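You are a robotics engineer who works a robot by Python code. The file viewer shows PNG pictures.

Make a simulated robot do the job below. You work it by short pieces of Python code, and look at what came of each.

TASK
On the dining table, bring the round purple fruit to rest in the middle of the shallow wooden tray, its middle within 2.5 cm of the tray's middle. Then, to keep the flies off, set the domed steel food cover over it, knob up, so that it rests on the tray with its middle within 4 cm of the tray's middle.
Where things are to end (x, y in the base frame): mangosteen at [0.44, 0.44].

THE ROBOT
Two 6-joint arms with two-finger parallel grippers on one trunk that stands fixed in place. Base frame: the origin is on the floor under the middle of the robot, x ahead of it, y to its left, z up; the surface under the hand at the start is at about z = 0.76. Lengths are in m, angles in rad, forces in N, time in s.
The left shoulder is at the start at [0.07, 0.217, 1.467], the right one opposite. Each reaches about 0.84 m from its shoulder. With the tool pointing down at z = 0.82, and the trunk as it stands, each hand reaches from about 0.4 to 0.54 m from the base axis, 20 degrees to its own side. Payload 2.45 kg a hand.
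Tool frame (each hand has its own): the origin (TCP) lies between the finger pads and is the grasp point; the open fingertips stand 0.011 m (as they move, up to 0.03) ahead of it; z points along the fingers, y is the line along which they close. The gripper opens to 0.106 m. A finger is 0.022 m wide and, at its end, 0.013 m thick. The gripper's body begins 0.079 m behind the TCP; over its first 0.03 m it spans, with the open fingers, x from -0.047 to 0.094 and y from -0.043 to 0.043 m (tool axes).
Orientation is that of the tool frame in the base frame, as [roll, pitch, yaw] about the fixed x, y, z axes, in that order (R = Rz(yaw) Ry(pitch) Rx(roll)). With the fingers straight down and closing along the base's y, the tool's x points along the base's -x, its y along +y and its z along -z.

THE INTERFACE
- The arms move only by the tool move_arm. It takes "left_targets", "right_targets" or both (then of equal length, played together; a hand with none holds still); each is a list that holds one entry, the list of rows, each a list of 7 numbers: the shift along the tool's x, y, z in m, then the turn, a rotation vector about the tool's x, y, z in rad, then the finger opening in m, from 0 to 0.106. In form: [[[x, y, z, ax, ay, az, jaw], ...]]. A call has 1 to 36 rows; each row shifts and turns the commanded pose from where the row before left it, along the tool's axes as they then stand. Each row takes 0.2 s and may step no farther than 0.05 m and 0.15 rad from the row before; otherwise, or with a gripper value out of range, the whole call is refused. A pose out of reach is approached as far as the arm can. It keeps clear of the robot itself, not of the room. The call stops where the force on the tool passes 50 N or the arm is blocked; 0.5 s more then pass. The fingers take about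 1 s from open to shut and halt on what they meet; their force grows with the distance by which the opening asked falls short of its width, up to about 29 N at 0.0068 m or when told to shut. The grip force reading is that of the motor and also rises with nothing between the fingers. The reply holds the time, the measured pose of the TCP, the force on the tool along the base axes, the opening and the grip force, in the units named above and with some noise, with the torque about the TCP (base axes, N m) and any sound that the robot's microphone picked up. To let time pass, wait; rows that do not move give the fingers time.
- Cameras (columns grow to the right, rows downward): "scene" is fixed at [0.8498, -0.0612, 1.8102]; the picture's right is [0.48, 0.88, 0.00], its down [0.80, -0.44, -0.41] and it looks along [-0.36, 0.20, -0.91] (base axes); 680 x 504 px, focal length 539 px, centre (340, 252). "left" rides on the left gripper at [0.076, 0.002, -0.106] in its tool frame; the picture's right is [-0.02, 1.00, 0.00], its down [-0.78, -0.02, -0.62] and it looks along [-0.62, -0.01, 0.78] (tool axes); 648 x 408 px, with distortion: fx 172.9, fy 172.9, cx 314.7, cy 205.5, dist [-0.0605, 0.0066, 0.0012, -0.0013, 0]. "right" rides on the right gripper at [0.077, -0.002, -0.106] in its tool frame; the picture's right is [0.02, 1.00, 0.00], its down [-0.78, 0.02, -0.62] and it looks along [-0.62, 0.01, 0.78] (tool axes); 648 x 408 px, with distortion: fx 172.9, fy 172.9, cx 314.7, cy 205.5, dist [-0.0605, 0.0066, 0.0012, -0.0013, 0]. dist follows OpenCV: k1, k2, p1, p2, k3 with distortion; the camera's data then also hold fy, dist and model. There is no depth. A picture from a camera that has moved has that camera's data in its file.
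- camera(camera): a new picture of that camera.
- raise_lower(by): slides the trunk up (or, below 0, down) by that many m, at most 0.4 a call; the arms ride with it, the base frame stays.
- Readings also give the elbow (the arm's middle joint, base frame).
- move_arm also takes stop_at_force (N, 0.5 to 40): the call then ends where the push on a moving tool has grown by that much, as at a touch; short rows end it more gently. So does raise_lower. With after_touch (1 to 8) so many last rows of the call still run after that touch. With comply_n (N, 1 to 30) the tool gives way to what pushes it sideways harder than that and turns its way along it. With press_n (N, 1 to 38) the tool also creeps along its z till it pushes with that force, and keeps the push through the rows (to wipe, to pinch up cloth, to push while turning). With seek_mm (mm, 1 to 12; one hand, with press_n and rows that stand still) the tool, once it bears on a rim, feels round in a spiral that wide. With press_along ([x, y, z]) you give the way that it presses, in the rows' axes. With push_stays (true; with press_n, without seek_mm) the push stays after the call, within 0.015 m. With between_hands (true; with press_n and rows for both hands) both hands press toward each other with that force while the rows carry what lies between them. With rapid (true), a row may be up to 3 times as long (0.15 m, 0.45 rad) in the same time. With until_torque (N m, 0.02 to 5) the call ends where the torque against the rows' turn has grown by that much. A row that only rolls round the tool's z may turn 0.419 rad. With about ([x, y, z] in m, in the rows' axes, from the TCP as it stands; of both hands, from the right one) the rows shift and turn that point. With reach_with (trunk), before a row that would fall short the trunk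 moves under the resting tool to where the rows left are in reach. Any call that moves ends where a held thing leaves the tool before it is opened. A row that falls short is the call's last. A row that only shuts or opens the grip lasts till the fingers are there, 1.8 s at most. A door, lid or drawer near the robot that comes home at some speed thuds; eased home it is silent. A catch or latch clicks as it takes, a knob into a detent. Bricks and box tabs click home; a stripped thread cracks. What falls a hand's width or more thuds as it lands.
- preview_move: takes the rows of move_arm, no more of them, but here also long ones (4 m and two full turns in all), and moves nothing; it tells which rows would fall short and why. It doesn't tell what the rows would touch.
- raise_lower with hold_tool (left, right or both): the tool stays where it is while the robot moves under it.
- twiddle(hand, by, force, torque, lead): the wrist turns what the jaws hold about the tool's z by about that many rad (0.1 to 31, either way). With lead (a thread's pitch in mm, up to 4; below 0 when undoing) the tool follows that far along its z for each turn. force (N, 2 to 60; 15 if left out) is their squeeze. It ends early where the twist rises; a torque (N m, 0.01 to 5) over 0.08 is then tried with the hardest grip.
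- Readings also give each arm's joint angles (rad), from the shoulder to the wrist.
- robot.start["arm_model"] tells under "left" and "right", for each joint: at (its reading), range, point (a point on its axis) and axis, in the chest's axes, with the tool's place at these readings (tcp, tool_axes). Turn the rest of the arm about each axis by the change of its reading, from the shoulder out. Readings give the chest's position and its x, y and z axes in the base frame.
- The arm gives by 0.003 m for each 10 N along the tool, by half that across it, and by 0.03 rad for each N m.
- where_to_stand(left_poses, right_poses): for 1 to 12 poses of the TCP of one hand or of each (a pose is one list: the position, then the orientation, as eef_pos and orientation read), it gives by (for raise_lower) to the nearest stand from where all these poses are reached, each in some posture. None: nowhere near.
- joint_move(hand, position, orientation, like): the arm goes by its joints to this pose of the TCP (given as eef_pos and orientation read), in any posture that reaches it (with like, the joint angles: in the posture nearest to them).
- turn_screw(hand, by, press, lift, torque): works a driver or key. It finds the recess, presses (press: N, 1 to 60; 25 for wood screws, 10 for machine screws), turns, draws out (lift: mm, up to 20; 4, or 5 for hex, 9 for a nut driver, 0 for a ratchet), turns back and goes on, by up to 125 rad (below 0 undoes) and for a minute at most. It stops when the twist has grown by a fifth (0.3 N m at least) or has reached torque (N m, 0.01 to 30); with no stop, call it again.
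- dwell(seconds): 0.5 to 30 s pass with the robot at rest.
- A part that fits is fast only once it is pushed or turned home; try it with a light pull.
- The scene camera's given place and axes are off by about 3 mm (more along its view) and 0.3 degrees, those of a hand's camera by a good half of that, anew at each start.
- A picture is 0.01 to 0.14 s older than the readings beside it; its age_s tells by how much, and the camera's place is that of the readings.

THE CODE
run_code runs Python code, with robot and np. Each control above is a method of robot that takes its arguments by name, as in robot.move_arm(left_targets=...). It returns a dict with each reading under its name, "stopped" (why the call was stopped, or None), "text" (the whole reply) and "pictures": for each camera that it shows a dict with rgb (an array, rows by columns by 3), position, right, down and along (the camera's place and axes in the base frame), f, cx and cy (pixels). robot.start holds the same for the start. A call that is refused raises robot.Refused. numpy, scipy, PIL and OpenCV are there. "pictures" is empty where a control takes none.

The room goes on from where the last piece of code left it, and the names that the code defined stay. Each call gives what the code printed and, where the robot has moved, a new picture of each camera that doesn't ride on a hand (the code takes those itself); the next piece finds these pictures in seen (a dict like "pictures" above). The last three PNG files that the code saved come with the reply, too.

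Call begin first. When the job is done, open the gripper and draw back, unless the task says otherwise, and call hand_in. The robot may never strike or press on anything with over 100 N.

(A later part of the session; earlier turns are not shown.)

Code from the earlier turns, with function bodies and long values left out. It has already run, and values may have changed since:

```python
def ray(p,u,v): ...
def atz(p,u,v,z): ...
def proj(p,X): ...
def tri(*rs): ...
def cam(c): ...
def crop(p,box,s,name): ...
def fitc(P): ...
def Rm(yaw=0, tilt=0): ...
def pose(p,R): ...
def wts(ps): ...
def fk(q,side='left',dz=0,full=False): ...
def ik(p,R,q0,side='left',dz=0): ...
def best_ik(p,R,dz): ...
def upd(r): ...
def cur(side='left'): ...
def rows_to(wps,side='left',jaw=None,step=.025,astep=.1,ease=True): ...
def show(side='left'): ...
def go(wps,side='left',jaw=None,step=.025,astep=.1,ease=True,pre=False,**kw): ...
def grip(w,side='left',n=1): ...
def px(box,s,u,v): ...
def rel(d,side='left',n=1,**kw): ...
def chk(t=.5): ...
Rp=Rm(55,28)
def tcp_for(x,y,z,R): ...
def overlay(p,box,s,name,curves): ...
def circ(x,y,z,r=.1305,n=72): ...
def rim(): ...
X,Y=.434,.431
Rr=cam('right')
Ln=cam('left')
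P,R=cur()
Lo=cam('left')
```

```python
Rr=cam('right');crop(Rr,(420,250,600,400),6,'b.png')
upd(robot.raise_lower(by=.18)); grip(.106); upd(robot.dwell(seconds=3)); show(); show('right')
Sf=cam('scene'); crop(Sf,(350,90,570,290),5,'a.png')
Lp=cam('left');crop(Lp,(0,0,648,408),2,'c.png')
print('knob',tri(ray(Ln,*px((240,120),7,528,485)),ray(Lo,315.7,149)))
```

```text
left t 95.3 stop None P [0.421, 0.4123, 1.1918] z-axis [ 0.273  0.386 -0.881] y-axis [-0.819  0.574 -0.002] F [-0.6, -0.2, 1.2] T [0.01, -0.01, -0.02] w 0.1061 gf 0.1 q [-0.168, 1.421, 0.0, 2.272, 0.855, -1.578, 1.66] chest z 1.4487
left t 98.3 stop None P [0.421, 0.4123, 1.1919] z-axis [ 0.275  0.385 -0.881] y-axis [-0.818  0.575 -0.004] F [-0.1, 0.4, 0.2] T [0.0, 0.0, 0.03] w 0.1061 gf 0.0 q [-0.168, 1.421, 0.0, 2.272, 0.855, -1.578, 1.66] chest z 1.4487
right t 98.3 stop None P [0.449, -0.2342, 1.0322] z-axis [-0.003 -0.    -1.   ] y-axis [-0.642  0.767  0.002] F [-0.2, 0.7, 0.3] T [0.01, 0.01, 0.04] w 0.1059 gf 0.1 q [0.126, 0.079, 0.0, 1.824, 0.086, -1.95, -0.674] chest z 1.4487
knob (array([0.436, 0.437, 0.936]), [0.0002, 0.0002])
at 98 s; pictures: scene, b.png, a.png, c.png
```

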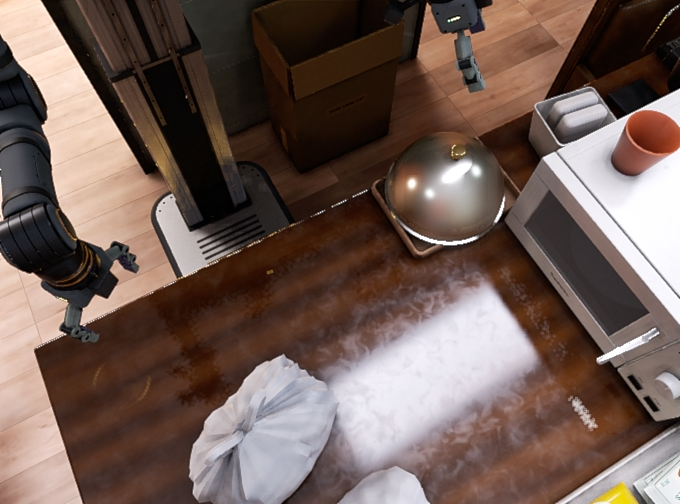

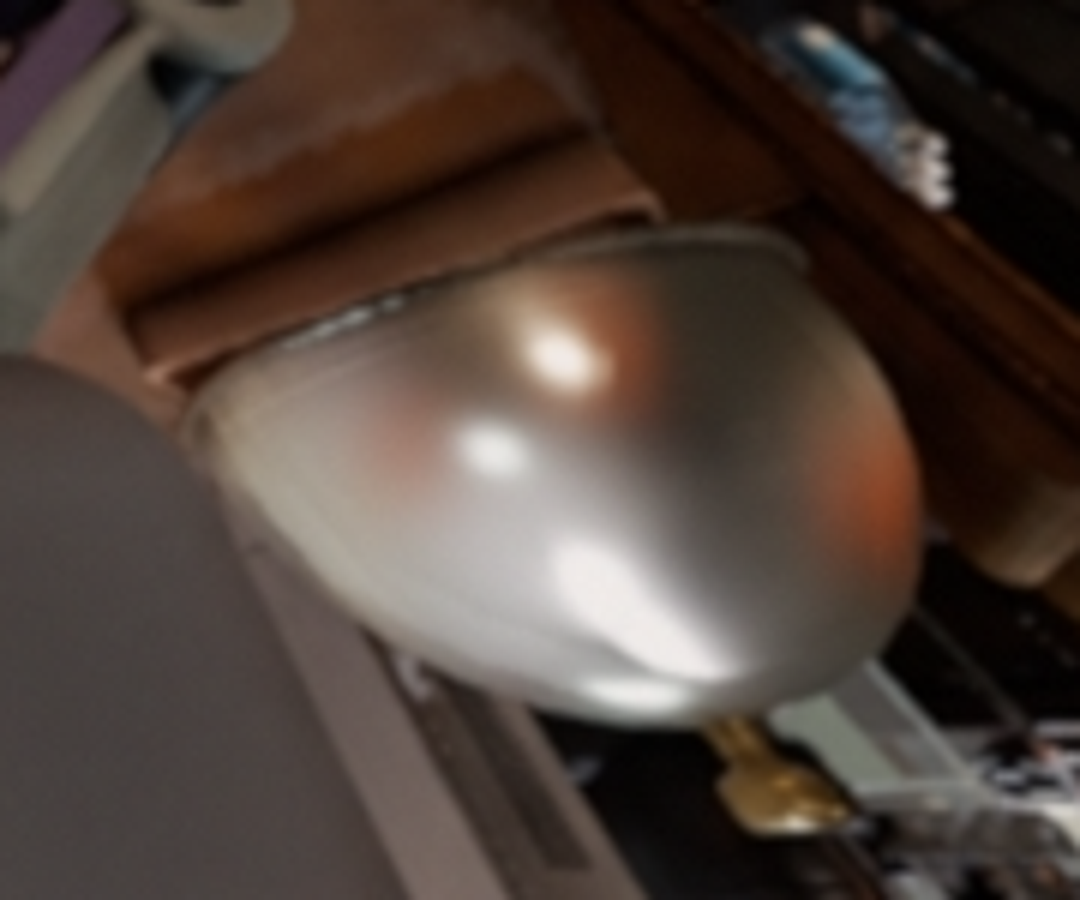

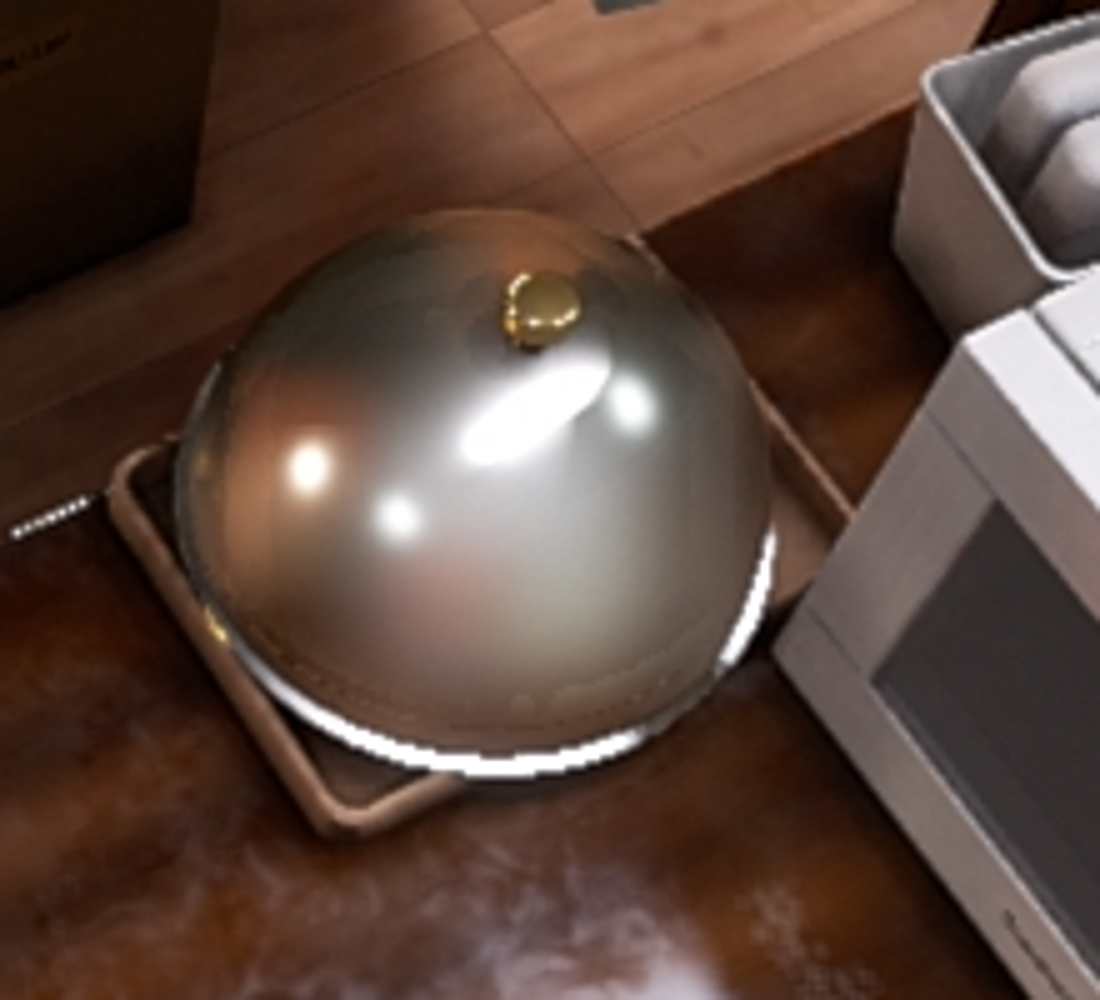

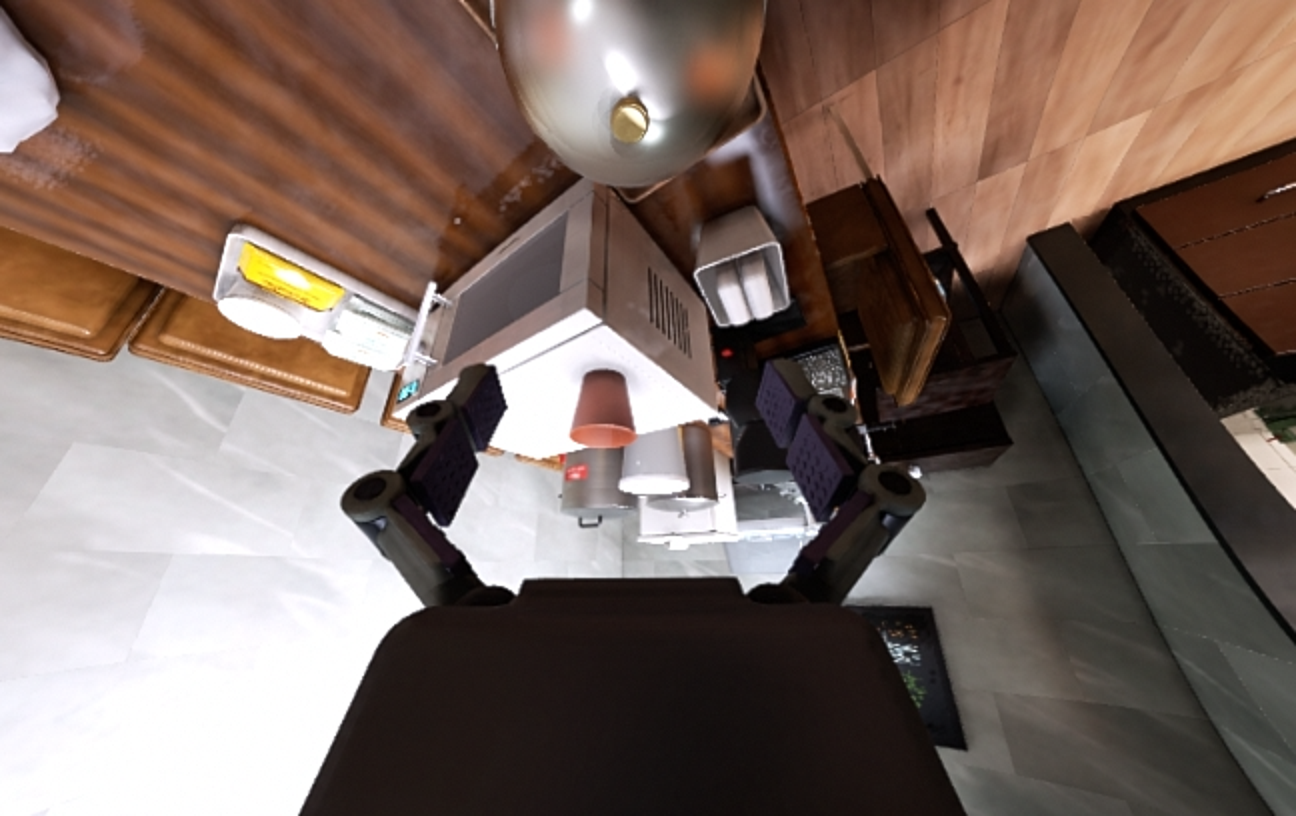

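Request:
hand_in()

```text
Handed in.
```

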